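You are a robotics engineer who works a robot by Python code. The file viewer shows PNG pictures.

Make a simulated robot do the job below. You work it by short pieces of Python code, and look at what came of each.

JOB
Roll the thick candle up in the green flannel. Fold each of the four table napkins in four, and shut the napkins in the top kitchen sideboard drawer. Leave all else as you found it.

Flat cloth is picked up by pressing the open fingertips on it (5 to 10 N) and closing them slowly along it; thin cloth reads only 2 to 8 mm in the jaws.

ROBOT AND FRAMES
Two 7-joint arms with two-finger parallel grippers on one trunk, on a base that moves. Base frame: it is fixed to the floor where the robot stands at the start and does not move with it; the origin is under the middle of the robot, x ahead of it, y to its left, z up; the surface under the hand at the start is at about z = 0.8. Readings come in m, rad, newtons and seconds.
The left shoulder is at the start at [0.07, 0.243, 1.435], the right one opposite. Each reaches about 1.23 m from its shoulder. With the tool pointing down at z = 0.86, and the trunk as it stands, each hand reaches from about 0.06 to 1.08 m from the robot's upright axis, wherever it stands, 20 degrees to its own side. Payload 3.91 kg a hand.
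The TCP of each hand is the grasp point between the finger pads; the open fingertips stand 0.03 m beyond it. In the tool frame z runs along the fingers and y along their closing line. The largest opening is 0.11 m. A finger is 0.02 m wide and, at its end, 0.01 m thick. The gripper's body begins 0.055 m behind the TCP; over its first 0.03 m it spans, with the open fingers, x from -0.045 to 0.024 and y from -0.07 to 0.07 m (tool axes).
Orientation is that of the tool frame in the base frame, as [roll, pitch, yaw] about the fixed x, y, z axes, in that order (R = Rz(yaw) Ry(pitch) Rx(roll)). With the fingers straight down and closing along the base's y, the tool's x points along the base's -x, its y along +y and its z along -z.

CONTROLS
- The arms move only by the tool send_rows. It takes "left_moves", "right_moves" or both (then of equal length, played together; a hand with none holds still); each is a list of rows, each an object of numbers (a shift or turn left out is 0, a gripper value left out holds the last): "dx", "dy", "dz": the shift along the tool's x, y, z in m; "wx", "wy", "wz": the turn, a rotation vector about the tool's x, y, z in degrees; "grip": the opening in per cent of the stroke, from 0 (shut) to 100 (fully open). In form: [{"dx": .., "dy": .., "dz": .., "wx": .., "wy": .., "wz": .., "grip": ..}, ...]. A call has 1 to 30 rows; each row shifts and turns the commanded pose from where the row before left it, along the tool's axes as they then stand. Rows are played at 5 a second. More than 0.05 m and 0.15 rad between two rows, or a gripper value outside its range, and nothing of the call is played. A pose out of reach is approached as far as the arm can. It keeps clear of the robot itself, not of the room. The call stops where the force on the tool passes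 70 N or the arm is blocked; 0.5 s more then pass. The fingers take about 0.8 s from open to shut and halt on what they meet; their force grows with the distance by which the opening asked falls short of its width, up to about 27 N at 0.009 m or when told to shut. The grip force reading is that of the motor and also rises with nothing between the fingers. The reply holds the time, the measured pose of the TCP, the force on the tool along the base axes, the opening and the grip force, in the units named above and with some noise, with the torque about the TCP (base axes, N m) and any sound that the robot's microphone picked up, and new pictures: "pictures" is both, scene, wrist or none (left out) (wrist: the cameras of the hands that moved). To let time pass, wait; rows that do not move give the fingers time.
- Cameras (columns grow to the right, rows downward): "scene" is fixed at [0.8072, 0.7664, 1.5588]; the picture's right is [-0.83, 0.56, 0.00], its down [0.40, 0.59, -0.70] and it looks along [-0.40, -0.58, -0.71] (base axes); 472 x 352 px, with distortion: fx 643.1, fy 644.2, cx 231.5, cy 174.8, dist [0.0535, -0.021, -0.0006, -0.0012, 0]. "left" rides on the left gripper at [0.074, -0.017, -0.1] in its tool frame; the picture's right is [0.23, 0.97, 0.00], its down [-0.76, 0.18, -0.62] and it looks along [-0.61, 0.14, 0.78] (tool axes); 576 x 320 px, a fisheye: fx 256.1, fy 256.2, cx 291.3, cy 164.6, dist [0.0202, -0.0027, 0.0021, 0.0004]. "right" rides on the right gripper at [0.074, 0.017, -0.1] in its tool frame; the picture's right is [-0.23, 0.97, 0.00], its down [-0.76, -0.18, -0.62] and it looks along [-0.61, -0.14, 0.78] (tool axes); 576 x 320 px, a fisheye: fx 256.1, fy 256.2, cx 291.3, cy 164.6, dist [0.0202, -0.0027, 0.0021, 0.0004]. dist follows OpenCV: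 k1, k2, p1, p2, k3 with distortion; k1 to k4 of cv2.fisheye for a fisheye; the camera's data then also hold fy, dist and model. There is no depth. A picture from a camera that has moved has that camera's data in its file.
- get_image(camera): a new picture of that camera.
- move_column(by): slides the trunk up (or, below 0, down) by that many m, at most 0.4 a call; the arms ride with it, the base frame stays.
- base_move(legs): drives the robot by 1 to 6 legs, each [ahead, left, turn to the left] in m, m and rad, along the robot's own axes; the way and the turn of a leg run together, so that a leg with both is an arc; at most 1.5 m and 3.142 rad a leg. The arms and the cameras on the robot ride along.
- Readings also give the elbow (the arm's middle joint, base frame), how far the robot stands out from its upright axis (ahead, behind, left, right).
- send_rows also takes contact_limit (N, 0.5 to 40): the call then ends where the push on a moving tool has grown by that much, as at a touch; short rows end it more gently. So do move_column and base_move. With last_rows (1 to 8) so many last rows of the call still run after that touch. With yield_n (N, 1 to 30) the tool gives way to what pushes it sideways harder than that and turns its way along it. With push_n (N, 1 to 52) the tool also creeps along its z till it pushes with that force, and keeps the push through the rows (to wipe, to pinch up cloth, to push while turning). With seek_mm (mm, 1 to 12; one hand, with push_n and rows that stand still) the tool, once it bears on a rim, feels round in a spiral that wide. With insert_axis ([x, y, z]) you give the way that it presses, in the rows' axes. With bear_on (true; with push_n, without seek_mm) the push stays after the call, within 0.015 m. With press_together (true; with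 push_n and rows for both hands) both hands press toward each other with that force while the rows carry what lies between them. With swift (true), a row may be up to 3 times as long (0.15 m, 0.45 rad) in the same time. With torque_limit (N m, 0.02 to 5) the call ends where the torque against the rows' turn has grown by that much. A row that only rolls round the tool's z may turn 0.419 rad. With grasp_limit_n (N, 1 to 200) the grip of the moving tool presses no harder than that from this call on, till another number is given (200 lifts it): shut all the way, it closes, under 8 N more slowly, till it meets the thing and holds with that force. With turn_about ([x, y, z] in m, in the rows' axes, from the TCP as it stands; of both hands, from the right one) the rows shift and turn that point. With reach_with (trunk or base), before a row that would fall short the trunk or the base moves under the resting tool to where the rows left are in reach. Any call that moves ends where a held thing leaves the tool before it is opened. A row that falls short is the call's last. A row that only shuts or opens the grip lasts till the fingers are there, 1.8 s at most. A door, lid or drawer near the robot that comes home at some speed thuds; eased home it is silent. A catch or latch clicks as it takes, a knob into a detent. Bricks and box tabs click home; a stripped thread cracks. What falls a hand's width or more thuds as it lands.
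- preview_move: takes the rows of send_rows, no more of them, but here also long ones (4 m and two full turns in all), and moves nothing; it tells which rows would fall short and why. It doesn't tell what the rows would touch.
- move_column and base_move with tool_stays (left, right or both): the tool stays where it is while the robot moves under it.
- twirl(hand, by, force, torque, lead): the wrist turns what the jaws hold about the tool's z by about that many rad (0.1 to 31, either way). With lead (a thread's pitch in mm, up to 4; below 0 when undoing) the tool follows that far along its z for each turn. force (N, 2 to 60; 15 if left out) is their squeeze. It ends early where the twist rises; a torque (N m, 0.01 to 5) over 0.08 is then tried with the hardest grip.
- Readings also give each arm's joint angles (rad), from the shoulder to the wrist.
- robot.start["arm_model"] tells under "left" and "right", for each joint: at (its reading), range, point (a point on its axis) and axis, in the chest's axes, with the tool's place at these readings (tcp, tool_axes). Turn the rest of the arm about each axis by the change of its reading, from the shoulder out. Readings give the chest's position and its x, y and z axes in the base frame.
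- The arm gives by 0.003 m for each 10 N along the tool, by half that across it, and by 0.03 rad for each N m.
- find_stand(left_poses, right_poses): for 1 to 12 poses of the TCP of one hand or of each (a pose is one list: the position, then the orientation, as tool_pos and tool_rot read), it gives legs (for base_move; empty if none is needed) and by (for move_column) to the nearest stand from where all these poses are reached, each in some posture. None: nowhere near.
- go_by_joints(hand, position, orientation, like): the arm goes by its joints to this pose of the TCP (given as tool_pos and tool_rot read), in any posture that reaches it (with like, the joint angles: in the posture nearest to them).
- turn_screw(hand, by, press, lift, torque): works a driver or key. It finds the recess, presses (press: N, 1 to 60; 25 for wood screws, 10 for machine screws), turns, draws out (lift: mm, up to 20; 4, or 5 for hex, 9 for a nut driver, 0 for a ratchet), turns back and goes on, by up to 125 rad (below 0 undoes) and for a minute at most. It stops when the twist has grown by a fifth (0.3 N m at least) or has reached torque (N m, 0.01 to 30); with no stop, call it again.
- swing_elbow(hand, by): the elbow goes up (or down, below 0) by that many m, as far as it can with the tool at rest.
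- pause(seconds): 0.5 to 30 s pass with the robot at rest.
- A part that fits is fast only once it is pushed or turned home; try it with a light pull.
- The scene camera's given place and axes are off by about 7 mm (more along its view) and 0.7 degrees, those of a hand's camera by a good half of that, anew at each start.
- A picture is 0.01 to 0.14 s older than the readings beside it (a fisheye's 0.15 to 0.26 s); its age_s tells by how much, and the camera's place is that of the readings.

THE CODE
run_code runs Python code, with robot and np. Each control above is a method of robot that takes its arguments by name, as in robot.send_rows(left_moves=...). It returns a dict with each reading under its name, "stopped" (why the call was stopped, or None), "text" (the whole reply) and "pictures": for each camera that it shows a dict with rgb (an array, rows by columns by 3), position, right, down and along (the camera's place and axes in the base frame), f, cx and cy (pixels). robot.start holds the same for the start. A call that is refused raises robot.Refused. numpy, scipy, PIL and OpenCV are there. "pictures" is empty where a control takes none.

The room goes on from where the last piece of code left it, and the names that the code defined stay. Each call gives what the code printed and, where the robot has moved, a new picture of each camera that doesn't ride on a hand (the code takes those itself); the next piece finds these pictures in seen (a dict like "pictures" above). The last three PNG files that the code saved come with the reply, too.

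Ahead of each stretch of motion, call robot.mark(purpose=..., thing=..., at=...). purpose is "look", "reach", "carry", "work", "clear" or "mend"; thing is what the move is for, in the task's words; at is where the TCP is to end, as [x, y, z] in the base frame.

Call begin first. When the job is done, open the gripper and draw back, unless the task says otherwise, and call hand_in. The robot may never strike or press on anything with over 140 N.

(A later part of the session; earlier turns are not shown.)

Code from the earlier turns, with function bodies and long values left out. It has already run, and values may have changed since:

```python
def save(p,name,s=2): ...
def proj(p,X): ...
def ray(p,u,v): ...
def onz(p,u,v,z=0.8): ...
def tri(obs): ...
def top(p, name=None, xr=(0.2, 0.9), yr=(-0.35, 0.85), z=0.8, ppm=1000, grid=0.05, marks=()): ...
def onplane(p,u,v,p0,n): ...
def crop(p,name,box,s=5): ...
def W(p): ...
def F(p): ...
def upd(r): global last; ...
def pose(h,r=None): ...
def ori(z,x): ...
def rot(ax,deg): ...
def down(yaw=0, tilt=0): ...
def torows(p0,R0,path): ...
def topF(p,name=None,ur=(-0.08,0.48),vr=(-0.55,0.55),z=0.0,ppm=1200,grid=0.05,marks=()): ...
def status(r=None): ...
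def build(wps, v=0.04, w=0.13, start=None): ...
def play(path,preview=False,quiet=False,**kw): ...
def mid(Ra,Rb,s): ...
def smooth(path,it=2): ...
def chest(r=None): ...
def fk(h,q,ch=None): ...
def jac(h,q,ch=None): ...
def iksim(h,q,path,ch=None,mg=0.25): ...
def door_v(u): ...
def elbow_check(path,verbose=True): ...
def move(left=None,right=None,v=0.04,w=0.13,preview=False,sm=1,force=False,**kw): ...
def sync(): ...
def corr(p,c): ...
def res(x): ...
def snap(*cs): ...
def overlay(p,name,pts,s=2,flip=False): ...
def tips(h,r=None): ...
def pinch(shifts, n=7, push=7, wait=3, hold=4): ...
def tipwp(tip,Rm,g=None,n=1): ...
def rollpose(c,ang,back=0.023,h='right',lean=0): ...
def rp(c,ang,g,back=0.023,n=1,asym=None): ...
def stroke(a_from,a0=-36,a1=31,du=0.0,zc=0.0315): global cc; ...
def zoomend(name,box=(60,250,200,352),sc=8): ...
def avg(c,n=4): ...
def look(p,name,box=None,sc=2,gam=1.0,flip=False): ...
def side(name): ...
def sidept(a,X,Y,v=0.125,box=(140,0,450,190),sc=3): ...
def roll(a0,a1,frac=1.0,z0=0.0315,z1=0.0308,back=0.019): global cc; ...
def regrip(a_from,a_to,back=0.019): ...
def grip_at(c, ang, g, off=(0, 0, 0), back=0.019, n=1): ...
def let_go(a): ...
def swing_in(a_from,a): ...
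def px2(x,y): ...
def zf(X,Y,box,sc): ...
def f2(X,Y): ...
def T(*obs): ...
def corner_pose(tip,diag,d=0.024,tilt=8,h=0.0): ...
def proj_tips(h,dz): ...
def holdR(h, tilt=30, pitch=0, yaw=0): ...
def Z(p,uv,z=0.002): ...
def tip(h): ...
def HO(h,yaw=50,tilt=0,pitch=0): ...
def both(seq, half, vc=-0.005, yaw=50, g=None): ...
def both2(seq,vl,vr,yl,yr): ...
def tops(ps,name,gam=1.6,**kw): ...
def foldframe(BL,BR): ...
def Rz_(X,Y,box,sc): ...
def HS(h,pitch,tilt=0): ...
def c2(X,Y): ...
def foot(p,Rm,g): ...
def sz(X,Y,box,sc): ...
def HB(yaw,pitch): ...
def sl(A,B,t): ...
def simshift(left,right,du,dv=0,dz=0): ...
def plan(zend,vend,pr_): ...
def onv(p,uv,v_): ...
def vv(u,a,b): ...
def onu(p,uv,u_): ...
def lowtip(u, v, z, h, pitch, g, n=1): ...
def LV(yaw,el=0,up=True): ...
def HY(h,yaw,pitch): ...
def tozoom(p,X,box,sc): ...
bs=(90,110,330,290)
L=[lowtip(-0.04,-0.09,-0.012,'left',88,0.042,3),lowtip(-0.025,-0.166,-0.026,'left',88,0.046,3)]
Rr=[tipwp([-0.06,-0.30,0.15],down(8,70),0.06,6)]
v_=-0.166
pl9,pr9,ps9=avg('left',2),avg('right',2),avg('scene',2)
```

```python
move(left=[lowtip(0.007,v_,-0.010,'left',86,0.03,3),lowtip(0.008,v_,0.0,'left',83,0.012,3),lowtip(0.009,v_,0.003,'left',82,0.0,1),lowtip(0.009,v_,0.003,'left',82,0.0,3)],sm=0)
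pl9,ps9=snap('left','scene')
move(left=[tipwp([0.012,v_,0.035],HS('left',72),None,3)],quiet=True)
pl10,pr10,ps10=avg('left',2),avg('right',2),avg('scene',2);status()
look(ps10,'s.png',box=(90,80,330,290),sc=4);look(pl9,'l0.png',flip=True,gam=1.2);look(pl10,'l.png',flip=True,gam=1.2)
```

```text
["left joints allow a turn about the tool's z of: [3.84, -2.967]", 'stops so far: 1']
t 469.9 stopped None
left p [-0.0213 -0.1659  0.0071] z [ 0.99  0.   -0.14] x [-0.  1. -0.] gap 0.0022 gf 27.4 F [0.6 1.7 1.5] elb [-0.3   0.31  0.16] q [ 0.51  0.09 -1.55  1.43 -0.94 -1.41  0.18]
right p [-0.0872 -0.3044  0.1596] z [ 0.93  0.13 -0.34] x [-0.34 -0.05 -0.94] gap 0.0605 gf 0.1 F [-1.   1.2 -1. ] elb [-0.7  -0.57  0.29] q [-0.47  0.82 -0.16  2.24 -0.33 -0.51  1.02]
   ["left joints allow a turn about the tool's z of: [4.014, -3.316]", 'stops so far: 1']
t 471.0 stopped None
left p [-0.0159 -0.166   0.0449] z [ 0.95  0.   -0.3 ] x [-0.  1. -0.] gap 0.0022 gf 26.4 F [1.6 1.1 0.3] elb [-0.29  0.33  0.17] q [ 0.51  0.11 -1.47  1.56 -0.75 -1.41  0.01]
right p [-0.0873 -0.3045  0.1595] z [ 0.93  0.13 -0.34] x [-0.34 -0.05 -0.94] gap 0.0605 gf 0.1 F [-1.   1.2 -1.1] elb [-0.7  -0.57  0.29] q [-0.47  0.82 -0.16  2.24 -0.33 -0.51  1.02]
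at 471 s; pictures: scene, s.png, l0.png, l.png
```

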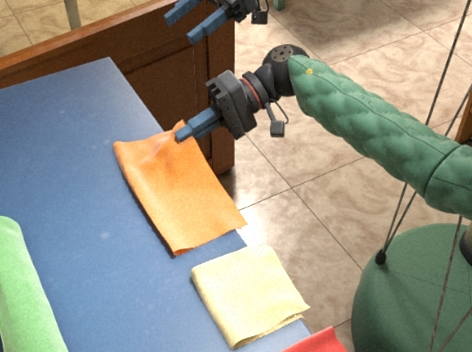

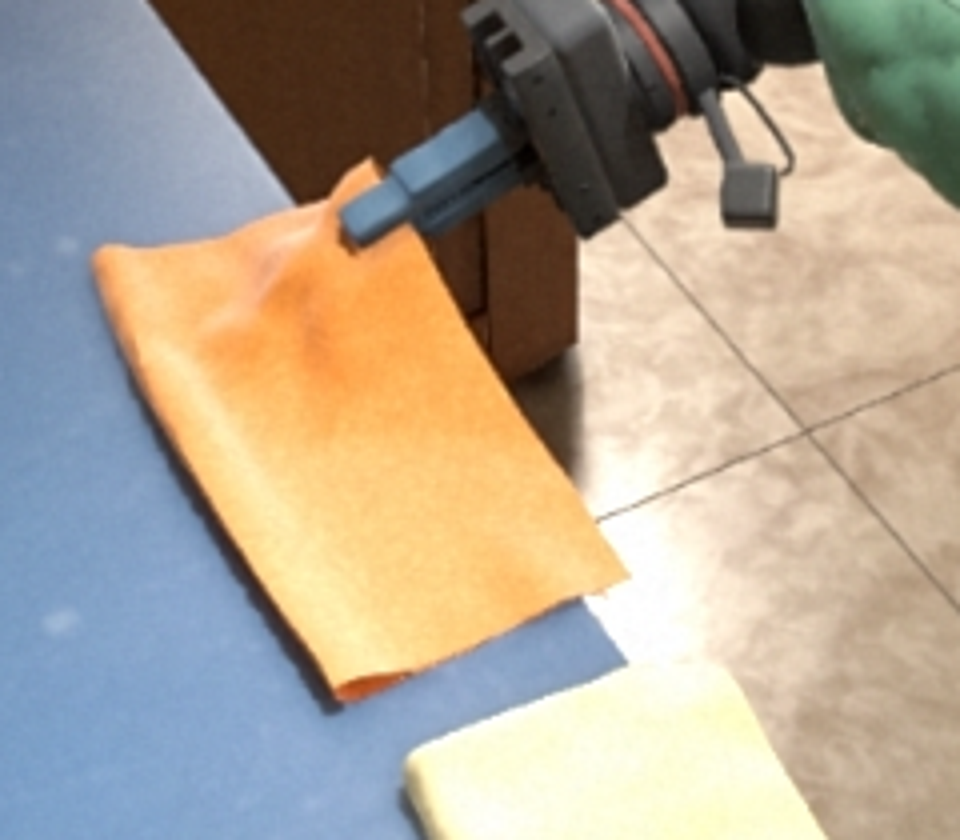

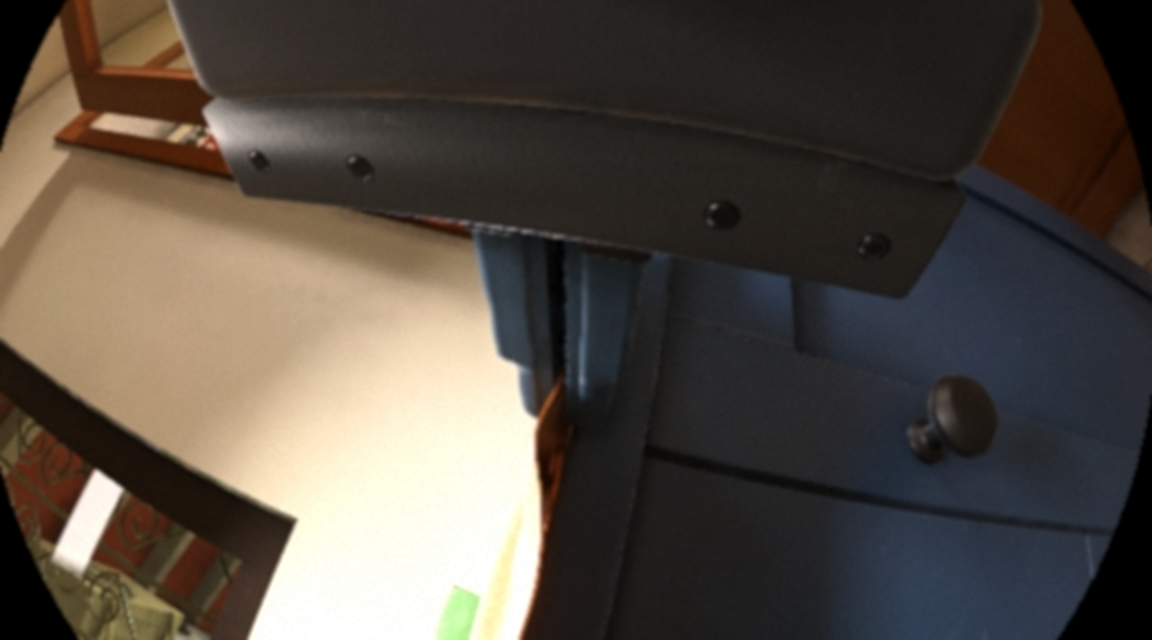

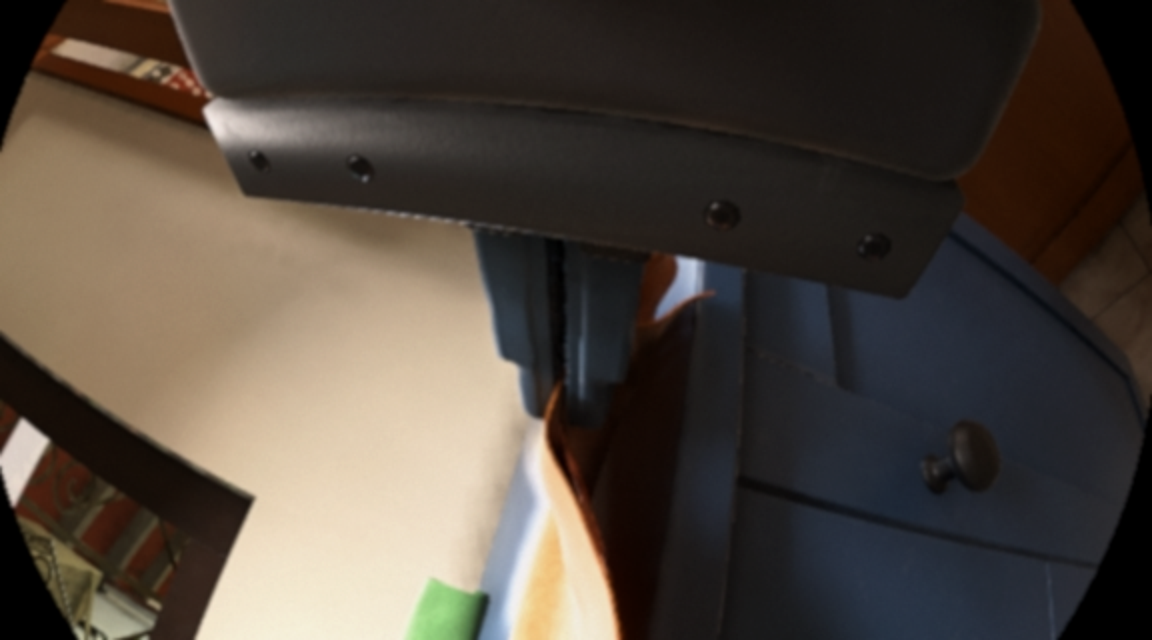

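```python
pl10=avg('left',8);pr10=avg('right',4)
look(pl10,'l.png',box=(576-390,0,576-240,320-120),sc=6,flip=True,gam=0.5);look(pr10,'r.png',flip=True)
```

```text
at 471 s; pictures: l.png, r.png
```

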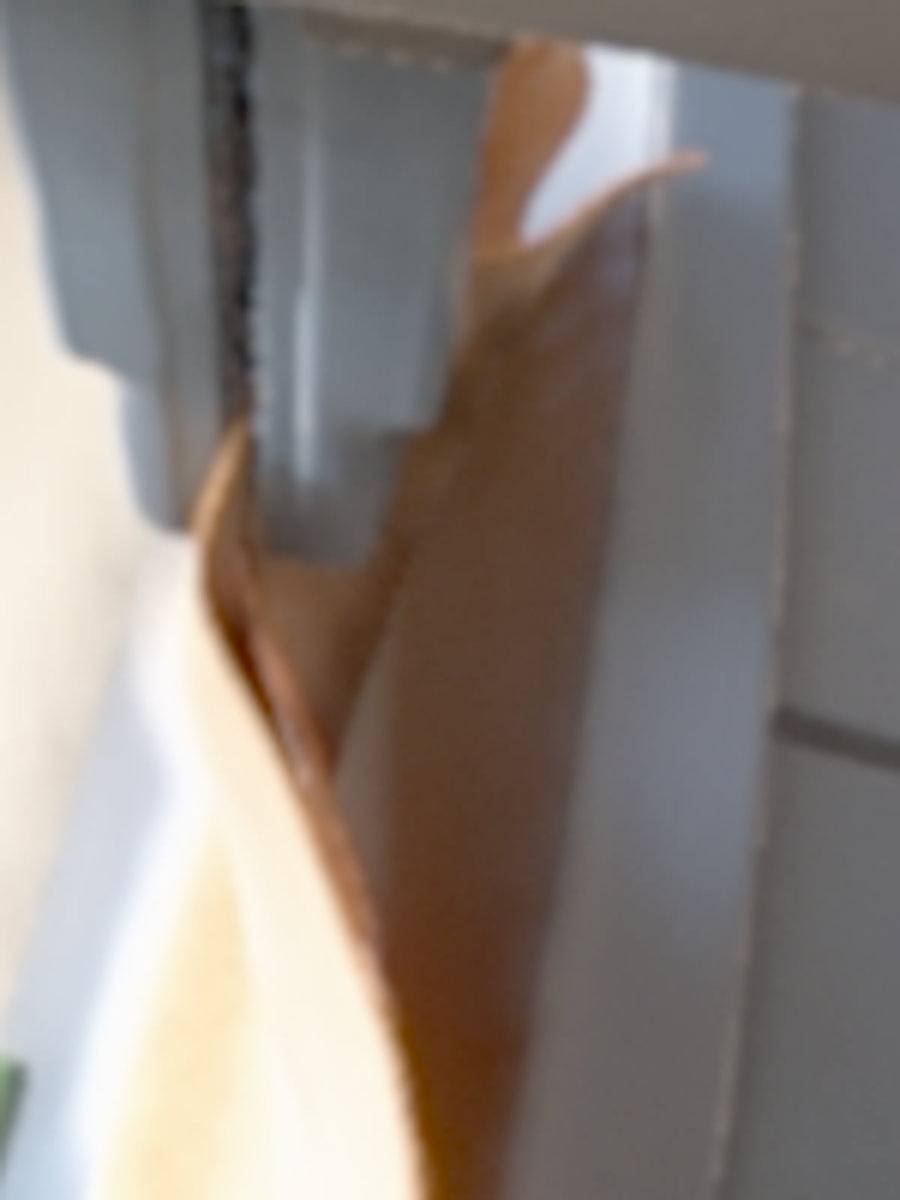

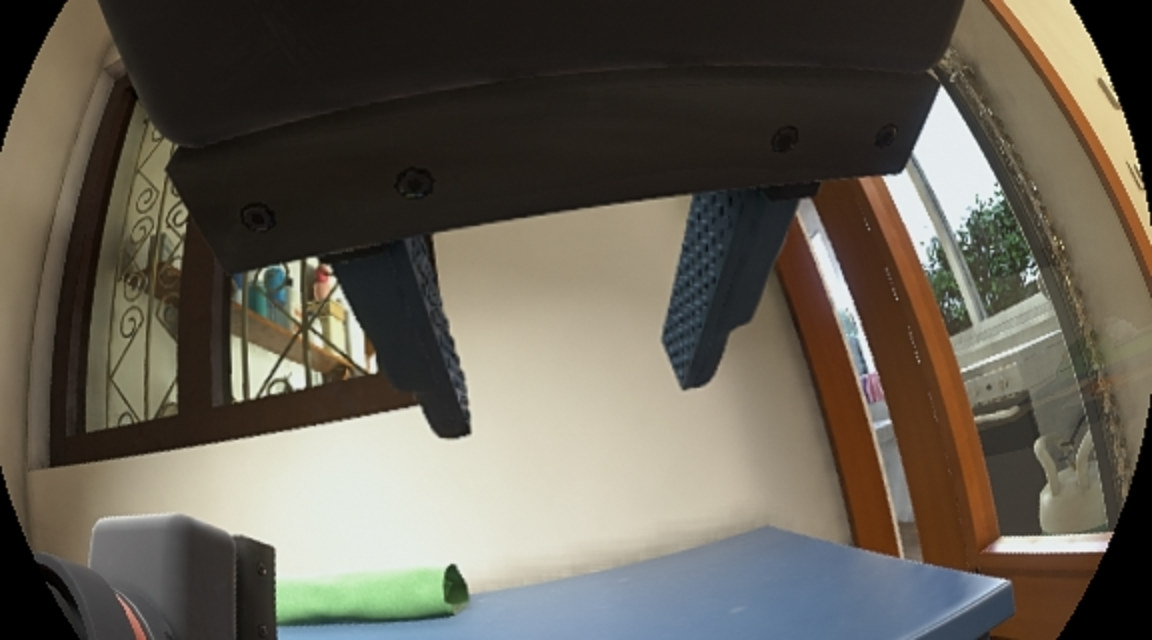

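```python
L=[tipwp([0.045,-0.15,0.10],HS('left',45),None,4),tipwp([0.06,-0.11,0.16],rot([0,0,1],-22)@HS('left',15),None,4),tipwp([0.05,-0.07,0.188],down(-152,0),None,6)]
Rr=[tipwp([-0.07,-0.29,0.15],down(10,72),0.06,7),tipwp([-0.09,-0.16,0.15],down(28,80),0.07,7)]
move(left=L,right=Rr,preview=True)
```

```text
left elbow clearance 0.46 at [-0.13  0.39  0.34] end [-0.13  0.39  0.34] minz 0.17 q_end [ 0.94  0.25 -1.24  1.68  0.98 -1.76 -1.38] least margin j6 0.25
   right elbow clearance 0.27 at [-0.69 -0.58  0.28] end [-0.69 -0.55  0.25] minz 0.25 q_end [-0.39  0.76 -0.35  2.21 -0.44 -0.21  0.95] least margin j4 0.28
20 rows: every row is in reach
at 471 s; pictures: scene
```

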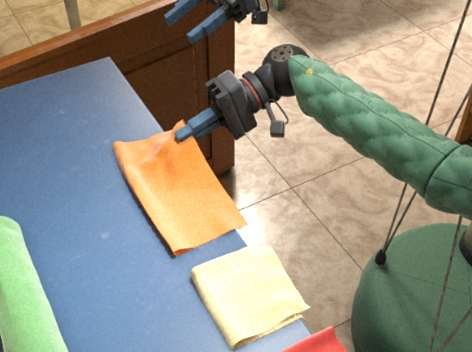

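```python
robot.mark(purpose='carry',thing='orange table napkin',at=list(W(L[-1][0])))
move(left=L,right=Rr)
upd(robot.pause(seconds=0.6))
pl9,pr9,ps9=avg('left',2),avg('right',3),avg('scene',3)
look(ps9,'s.png',box=(80,20,300,240),sc=4);look(pr9,'r.png',flip=True,gam=1.0);look(pl9,'l.png',flip=True)
```

```text
["left joints allow a turn about the tool's z of: [1.745, -4.538]", "right joints allow a turn about the tool's z of: [4.014, -5.061]", 'stops so far: 1']
t 475.5 stopped None
left p [ 0.0509 -0.0696  0.2177] z [-0.01  0.   -1.  ] x [ 0.88  0.47 -0.01] gap 0.0022 gf 27.1 F [ 0.3  0.3 -0.2] elb [-0.13  0.39  0.32] q [ 0.91  0.23 -1.19  1.7   0.94 -1.81 -1.39]
right p [-0.1167 -0.1741  0.1555] z [ 0.87  0.46 -0.18] x [-0.16 -0.08 -0.98] gap 0.0686 gf 0.1 F [-1.5  0.9 -1.3] elb [-0.69 -0.54  0.25] q [-0.42  0.76 -0.32  2.23 -0.44 -0.19  0.93]
at 477 s; pictures: scene, s.png, r.png, l.png
```

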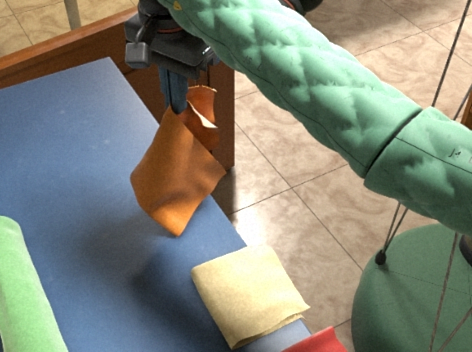

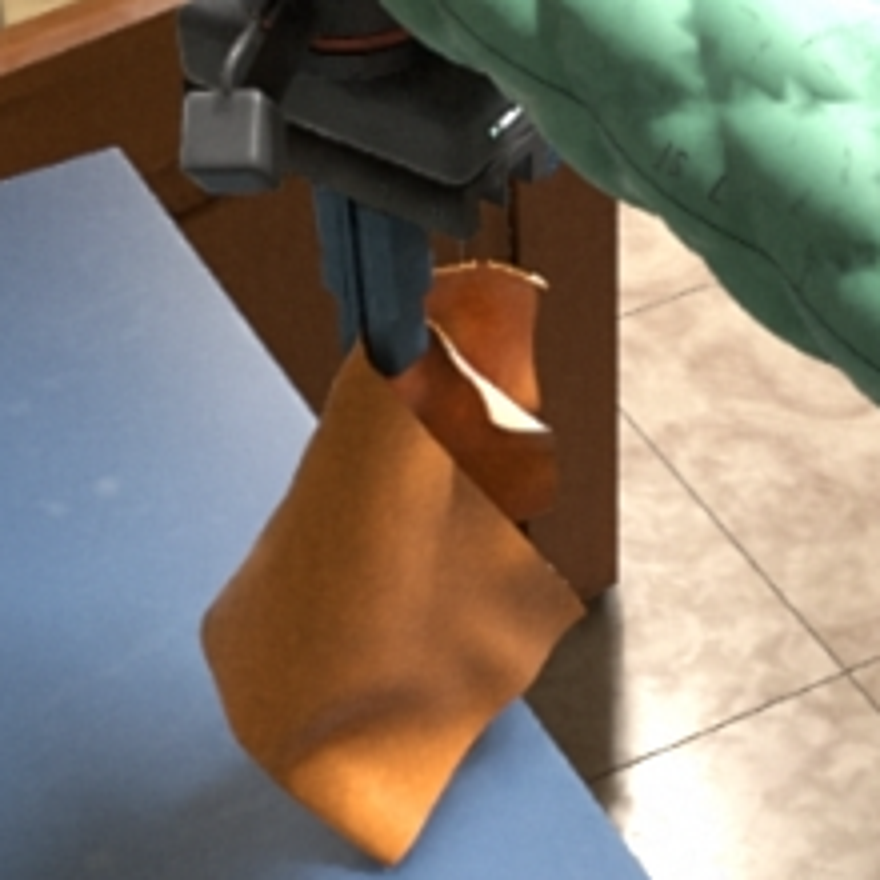

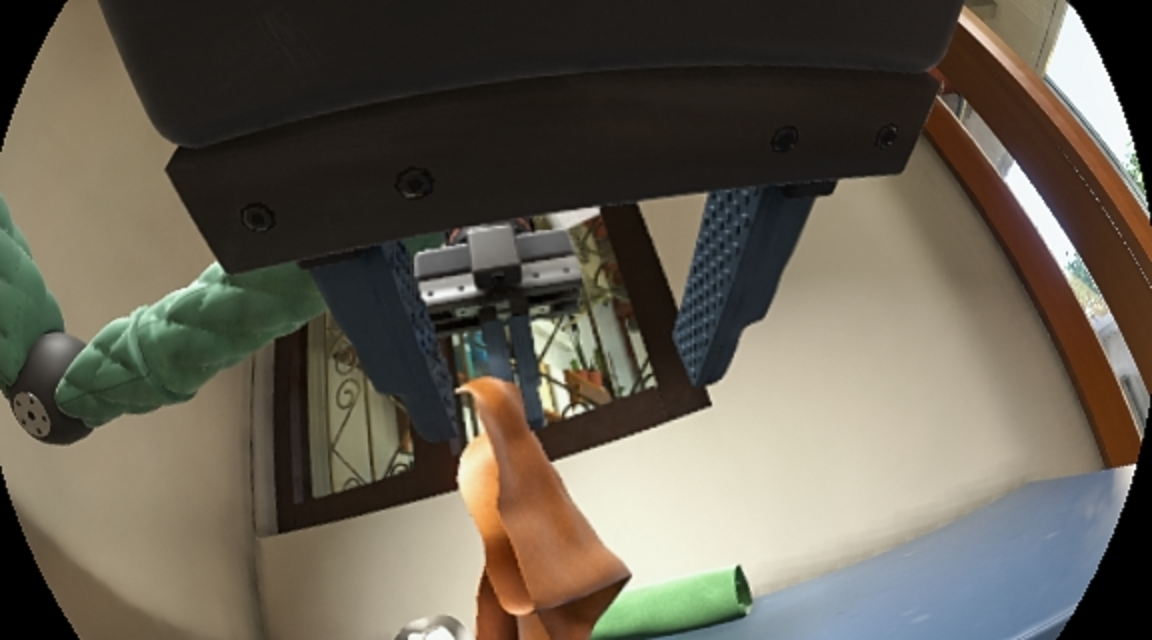

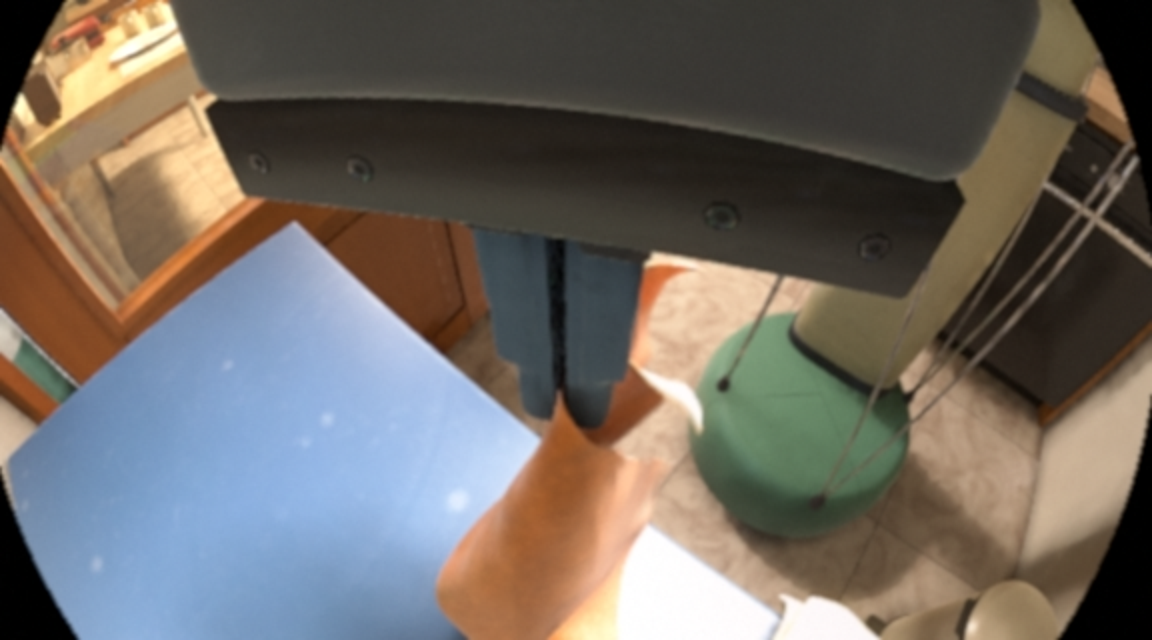

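```python
bs2=(160,70,250,170);look(ps9,'s.png',box=bs2,sc=9,gam=0.7)
br=(576-330,0,576-210,320-170);look(pr9,'r.png',box=br,sc=7,flip=True)
b4=(80,20,300,240)
T((ps9,sz(547,285,b4,4)),(pr9,f2(457,390)),(pl9,f2(692,268)))
T((ps9,sz(553,510,b4,4)),(pr9,f2(515,612)))
T((ps9,sz(550,430,b4,4)),(pr9,f2(480,535)))
T((ps9,sz(490,422,b4,4)),(pl9,f2(700,430)))
```

```text
[-0.0095 -0.0679  0.2002] [[np.float64(-0.5), np.float64(-1.2)], [np.float64(0.6), np.float64(-1.5)], [np.float64(-0.4), np.float64(-0.1)]]
[-0.0119 -0.0771  0.084 ] [[np.float64(-1.3), np.float64(-1.0)], [np.float64(2.1), np.float64(-1.7)]]
[-0.0125 -0.0715  0.1253] [[np.float64(0.8), np.float64(0.7)], [np.float64(-1.2), np.float64(1.1)]]
[ 0.0282 -0.0358  0.1764] [[np.float64(0.8), np.float64(-0.7)], [np.float64(1.2), np.float64(-1.9)]]
at 477 s; pictures: s.png, r.png
```

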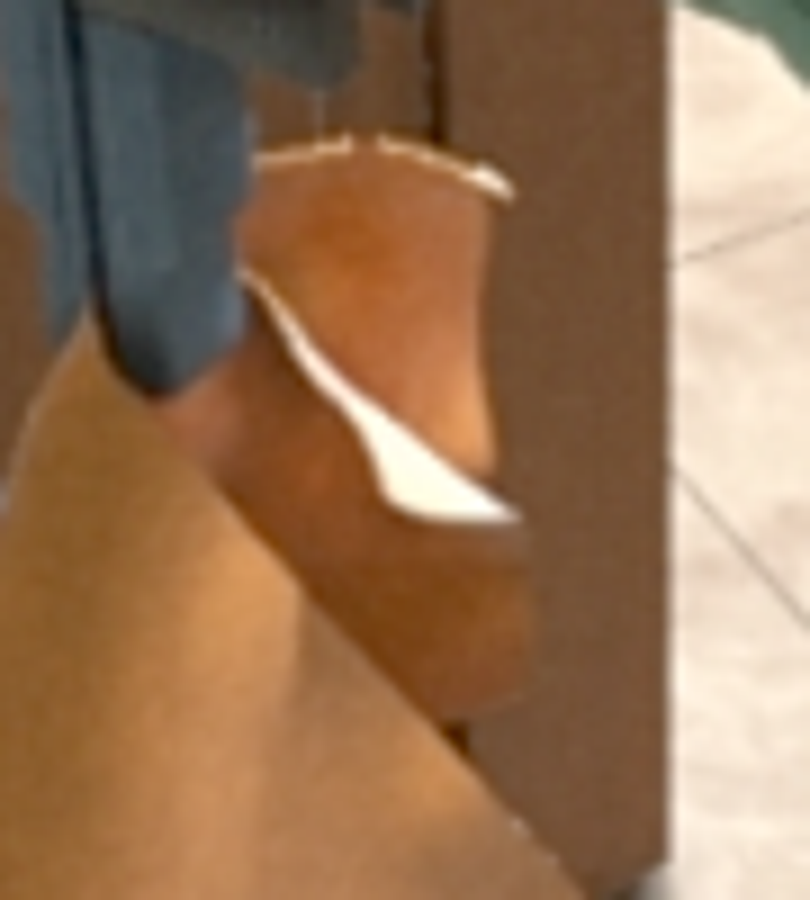

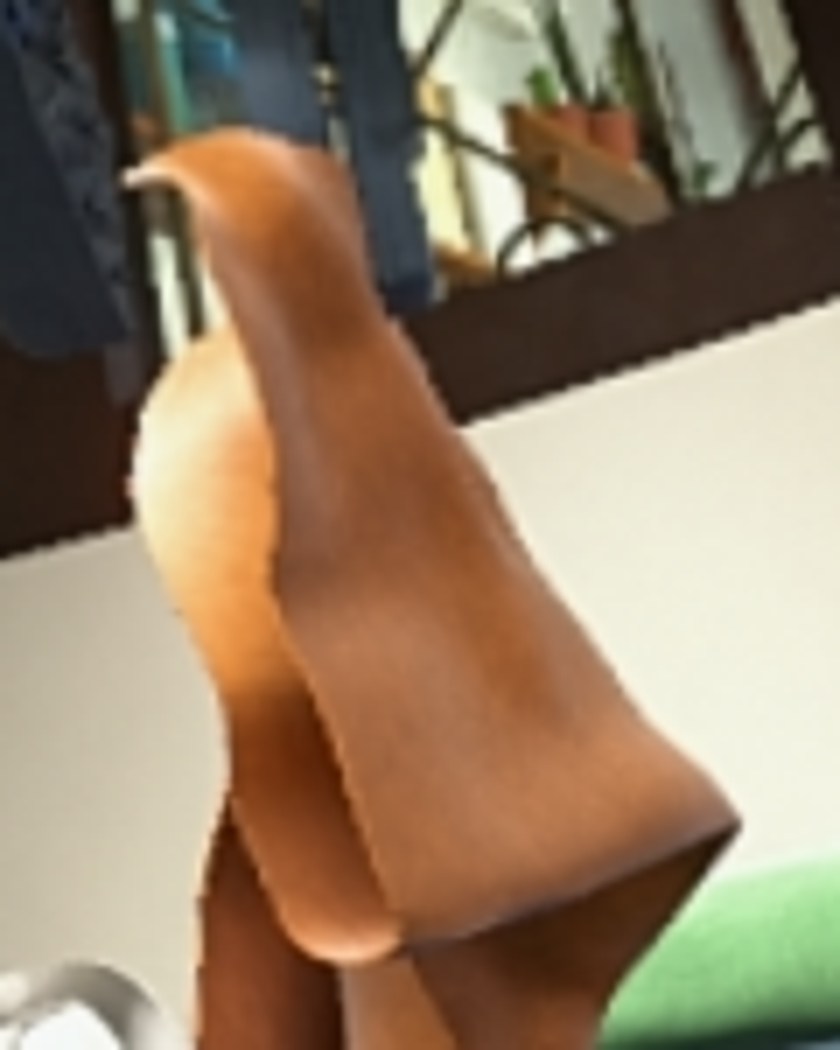

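```python
T((ps9,sz(585,610,b4,4)),(pl9,f2(668,465)))
T((ps9,sz(205,630,b4,4)),(pr9,zf(740,825,br,7)),(pl9,f2(438,590)))
T((ps9,sz(522,520,bs2,9)),(pr9,zf(150,560,br,7)))
T((ps9,sz(495,460,bs2,9)),(pr9,zf(275,575,br,7)))
Rg=down(2,86);zg=Rg[:,2];tg=np.array([0.021,-0.072,0.142])
Rr=[tipwp(tg-0.07*zg,Rg,0.056,3),tipwp(tg,Rg,0.056,4)]
move(right=Rr,preview=True)
```

```text
[-0.0118 -0.049   0.0515] [[np.float64(-0.3), np.float64(0.2)], [np.float64(-0.3), np.float64(0.4)]]
[ 0.1255 -0.0869  0.0815] [[np.float64(0.4), np.float64(-2.8)], [np.float64(1.6), np.float64(-2.7)], [np.float64(2.9), np.float64(-1.8)]]
[-0.0024 -0.0547  0.1449] [[np.float64(-0.8), np.float64(-0.8)], [np.float64(1.1), np.float64(-1.0)]]
[-0.0099 -0.0798  0.1363] [[np.float64(-0.9), np.float64(-1.1)], [np.float64(1.5), np.float64(-1.6)]]
   right elbow clearance 0.36 at [-0.7  -0.49  0.2 ] end [-0.67 -0.23  0.1 ] minz 0.10 q_end [-0.27  0.09 -0.29  2.04 -0.82 -0.37  0.81] least margin j4 0.30
8 rows: every row is in reach
at 477 s; pictures: scene
```

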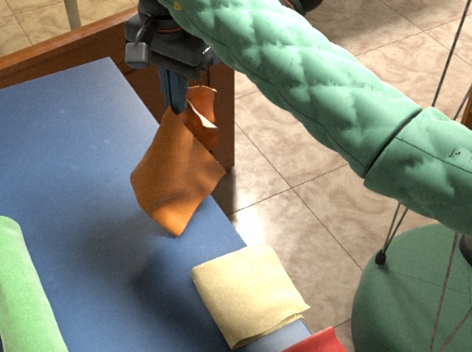

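```python
tg=np.array([0.016,-0.068,0.146])
Rr=[tipwp(tg-0.07*zg,Rg,0.054,3),tipwp(tg,Rg,0.054,4)]
robot.mark(purpose='reach',thing='short edge of the orange table napkin',at=list(W(Rr[-1][0])))
move(right=Rr)
pl9,pr9,ps9=avg('left',2),avg('right',2),avg('scene',2)
look(ps9,'s.png',box=(130,60,280,210),sc=6,gam=0.8);look(pr9,'r.png',flip=True);look(pl9,'l.png',box=(576-420,0,576-200,320-120),sc=5,flip=True)
```

```text
["right joints allow a turn about the tool's z of: [1.047, -5.411]", 'stops so far: 1']
t 478.8 stopped None
left p [ 0.0511 -0.07    0.2174] z [-0.01 -0.   -1.  ] x [ 0.88  0.47 -0.01] gap 0.0022 gf 27.3 F [ 0.1  0.5 -0.3] elb [-0.13  0.39  0.32] q [ 0.91  0.22 -1.19  1.69  0.94 -1.81 -1.39]
right p [-0.0143 -0.0684  0.1488] z [ 1.    0.04 -0.07] x [-0.07 -0.   -1.  ] gap 0.0543 gf 0.1 F [-0.9  1.1 -1.2] elb [-0.67 -0.27  0.11] q [-0.26  0.2  -0.36  2.07 -0.93 -0.45  0.99]
at 479 s; pictures: scene, s.png, r.png, l.png
```

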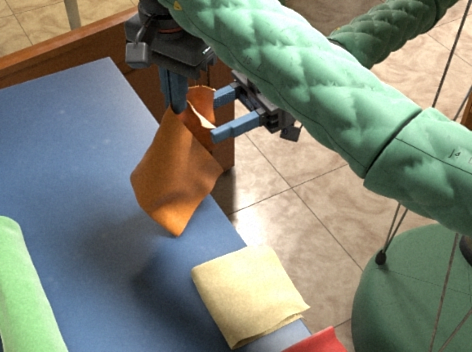

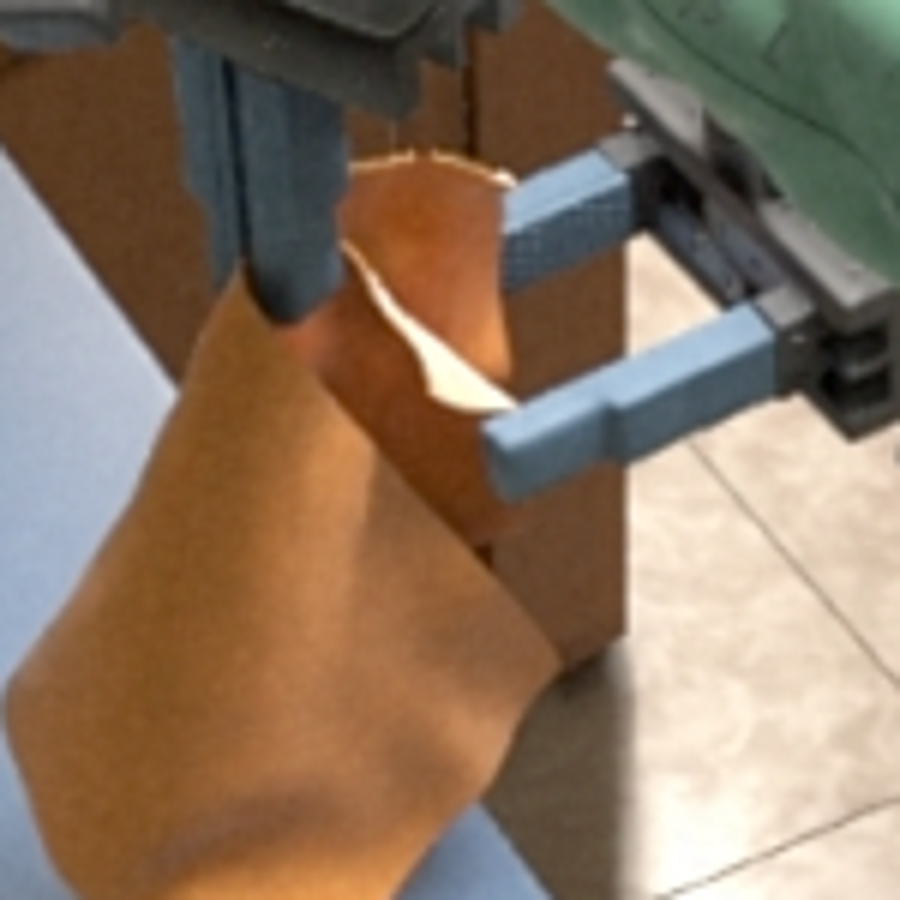

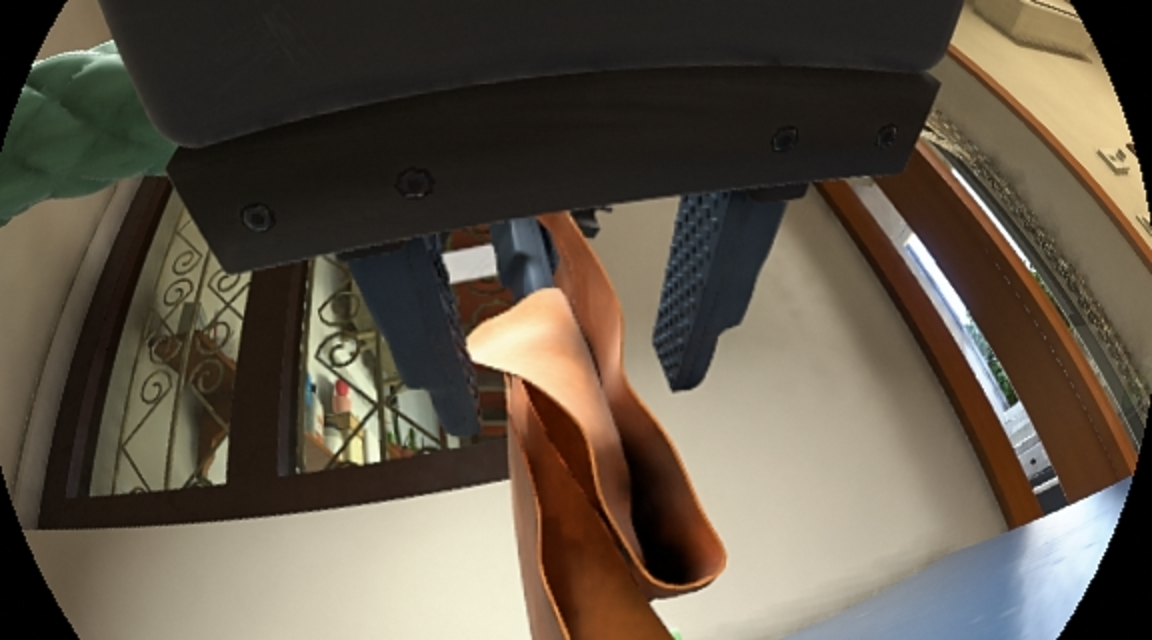

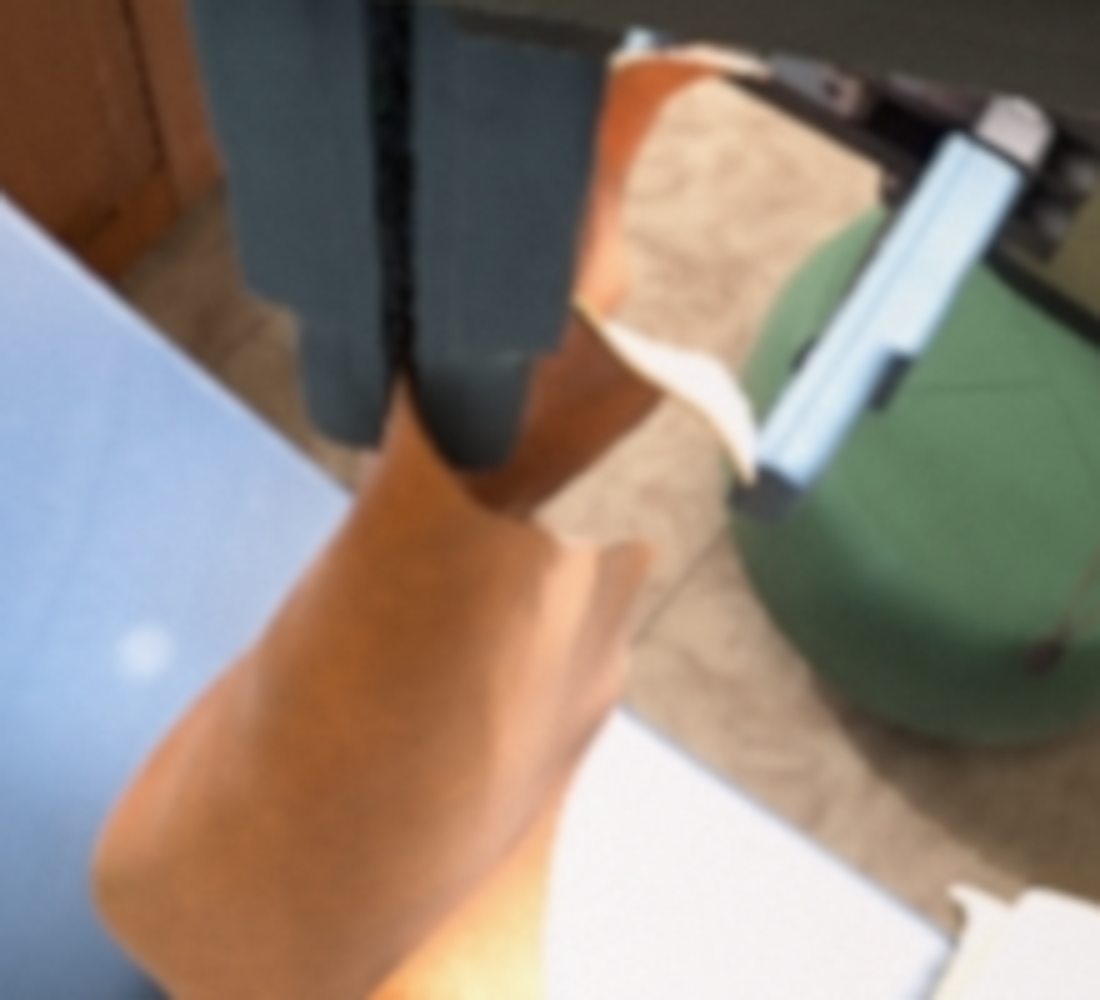

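```python
tg2=tg+np.array([0.006,-0.003,-0.004])
move(right=[tipwp(tg2,Rg,0.045,2),tipwp(tg2+[0,-0.001,0],Rg,0.0,3),tipwp(tg2+[0,-0.001,0],Rg,0.0,3)],sm=0)
pl9,pr9,ps9=avg('left',2),avg('right',2),avg('scene',2)
look(ps9,'s.png',box=(130,60,280,210),sc=6,gam=0.8);look(pr9,'r.png',flip=True);look(pl9,'l.png',box=(576-420,0,576-200,320-120),sc=5,flip=True)
```

```text
["right joints allow a turn about the tool's z of: [1.047, -5.411]", 'stops so far: 1']
t 486.2 stopped None
left p [ 0.051  -0.0701  0.2176] z [-0.01 -0.   -1.  ] x [ 0.88  0.47 -0.01] gap 0.0022 gf 27.2 F [ 0.6  0.2 -0.1] elb [-0.13  0.39  0.32] q [ 0.91  0.22 -1.19  1.69  0.94 -1.81 -1.39]
right p [-0.0075 -0.0732  0.1442] z [ 1.    0.03 -0.07] x [-0.07 -0.   -1.  ] gap 0.0024 gf 26.9 F [-0.5  1.5 -1.1] elb [-0.66 -0.27  0.11] q [-0.25  0.19 -0.35  2.05 -0.93 -0.44  0.99]
at 486 s; pictures: scene, s.png, r.png, l.png
```

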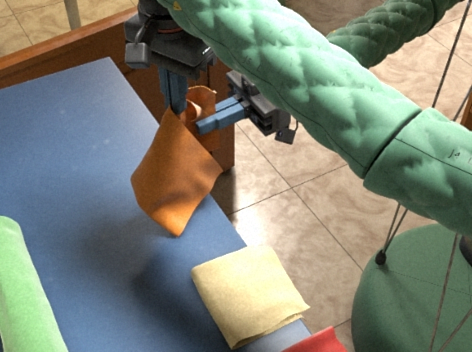

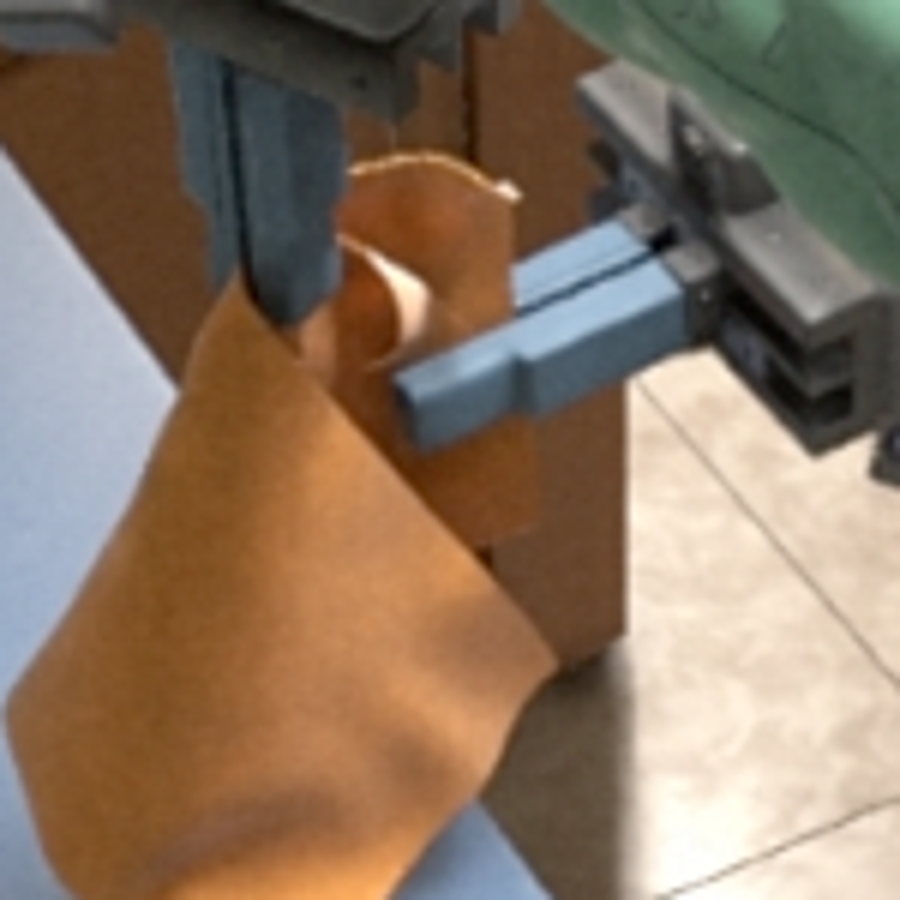

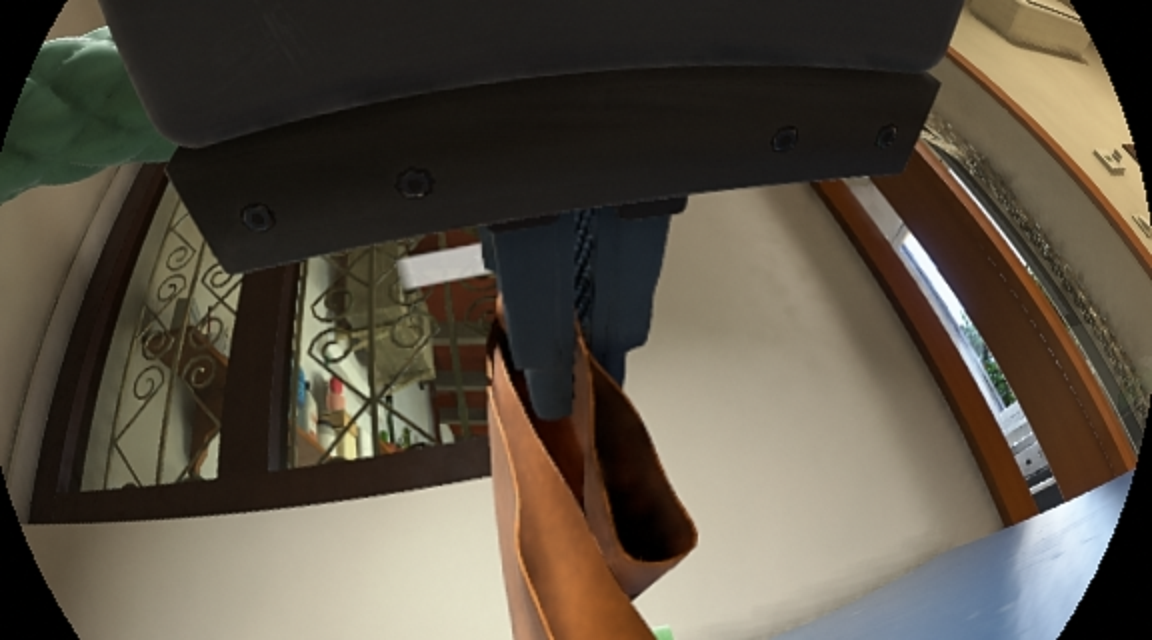

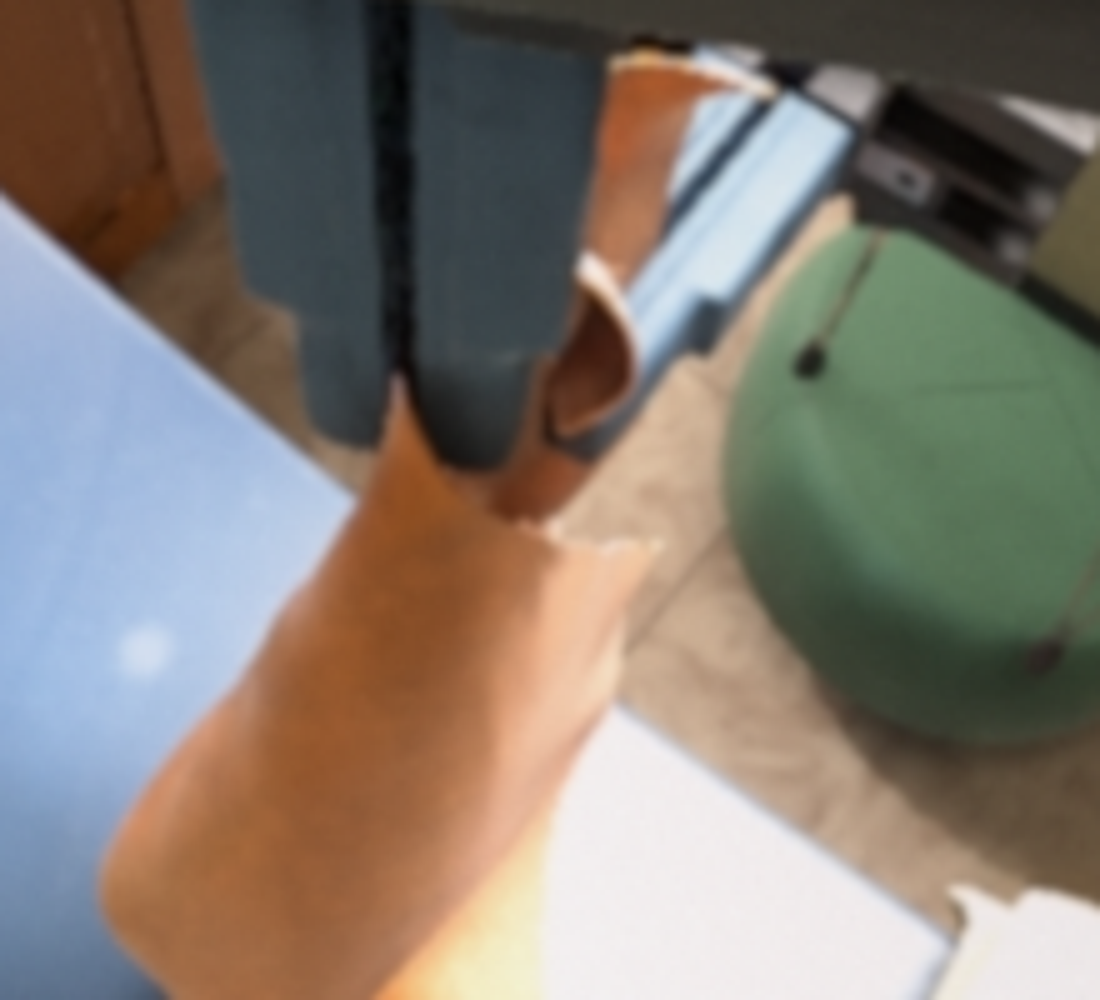

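```python
robot.mark(purpose='mend',thing='curled corner of the orange table napkin',at=list(W(tg2-0.03*zg)))
move(right=[tipwp([0.012,-0.071,0.136],Rg,0.012,3),tipwp([0.008,-0.069,0.13],Rg,0.045,3)],sm=0)
pl9,pr9,ps9=avg('left',2),avg('right',2),avg('scene',2)
look(ps9,'s.png',box=(130,60,280,210),sc=6,gam=0.8);look(pr9,'r.png',flip=True);look(pl9,'l.png',box=(576-420,0,576-200,320-120),sc=5,flip=True)
```

```text
["right joints allow a turn about the tool's z of: [1.047, -4.712]", 'stops so far: 1']
t 487.7 stopped None
left p [ 0.0509 -0.0699  0.2179] z [-0.01 -0.   -1.  ] x [ 0.88  0.47 -0.01] gap 0.0022 gf 27.1 F [ 0.7  0.2 -0.1] elb [-0.13  0.39  0.32] q [ 0.91  0.22 -1.19  1.69  0.94 -1.81 -1.39]
right p [-0.0225 -0.0701  0.132 ] z [ 1.    0.03 -0.07] x [-0.07  0.   -1.  ] gap 0.0451 gf 0.1 F [-0.6  1.2 -1.3] elb [-0.68 -0.26  0.11] q [-0.29  0.17 -0.34  2.05 -1.   -0.41  1.04]
at 488 s; pictures: scene, s.png, r.png, l.png
```

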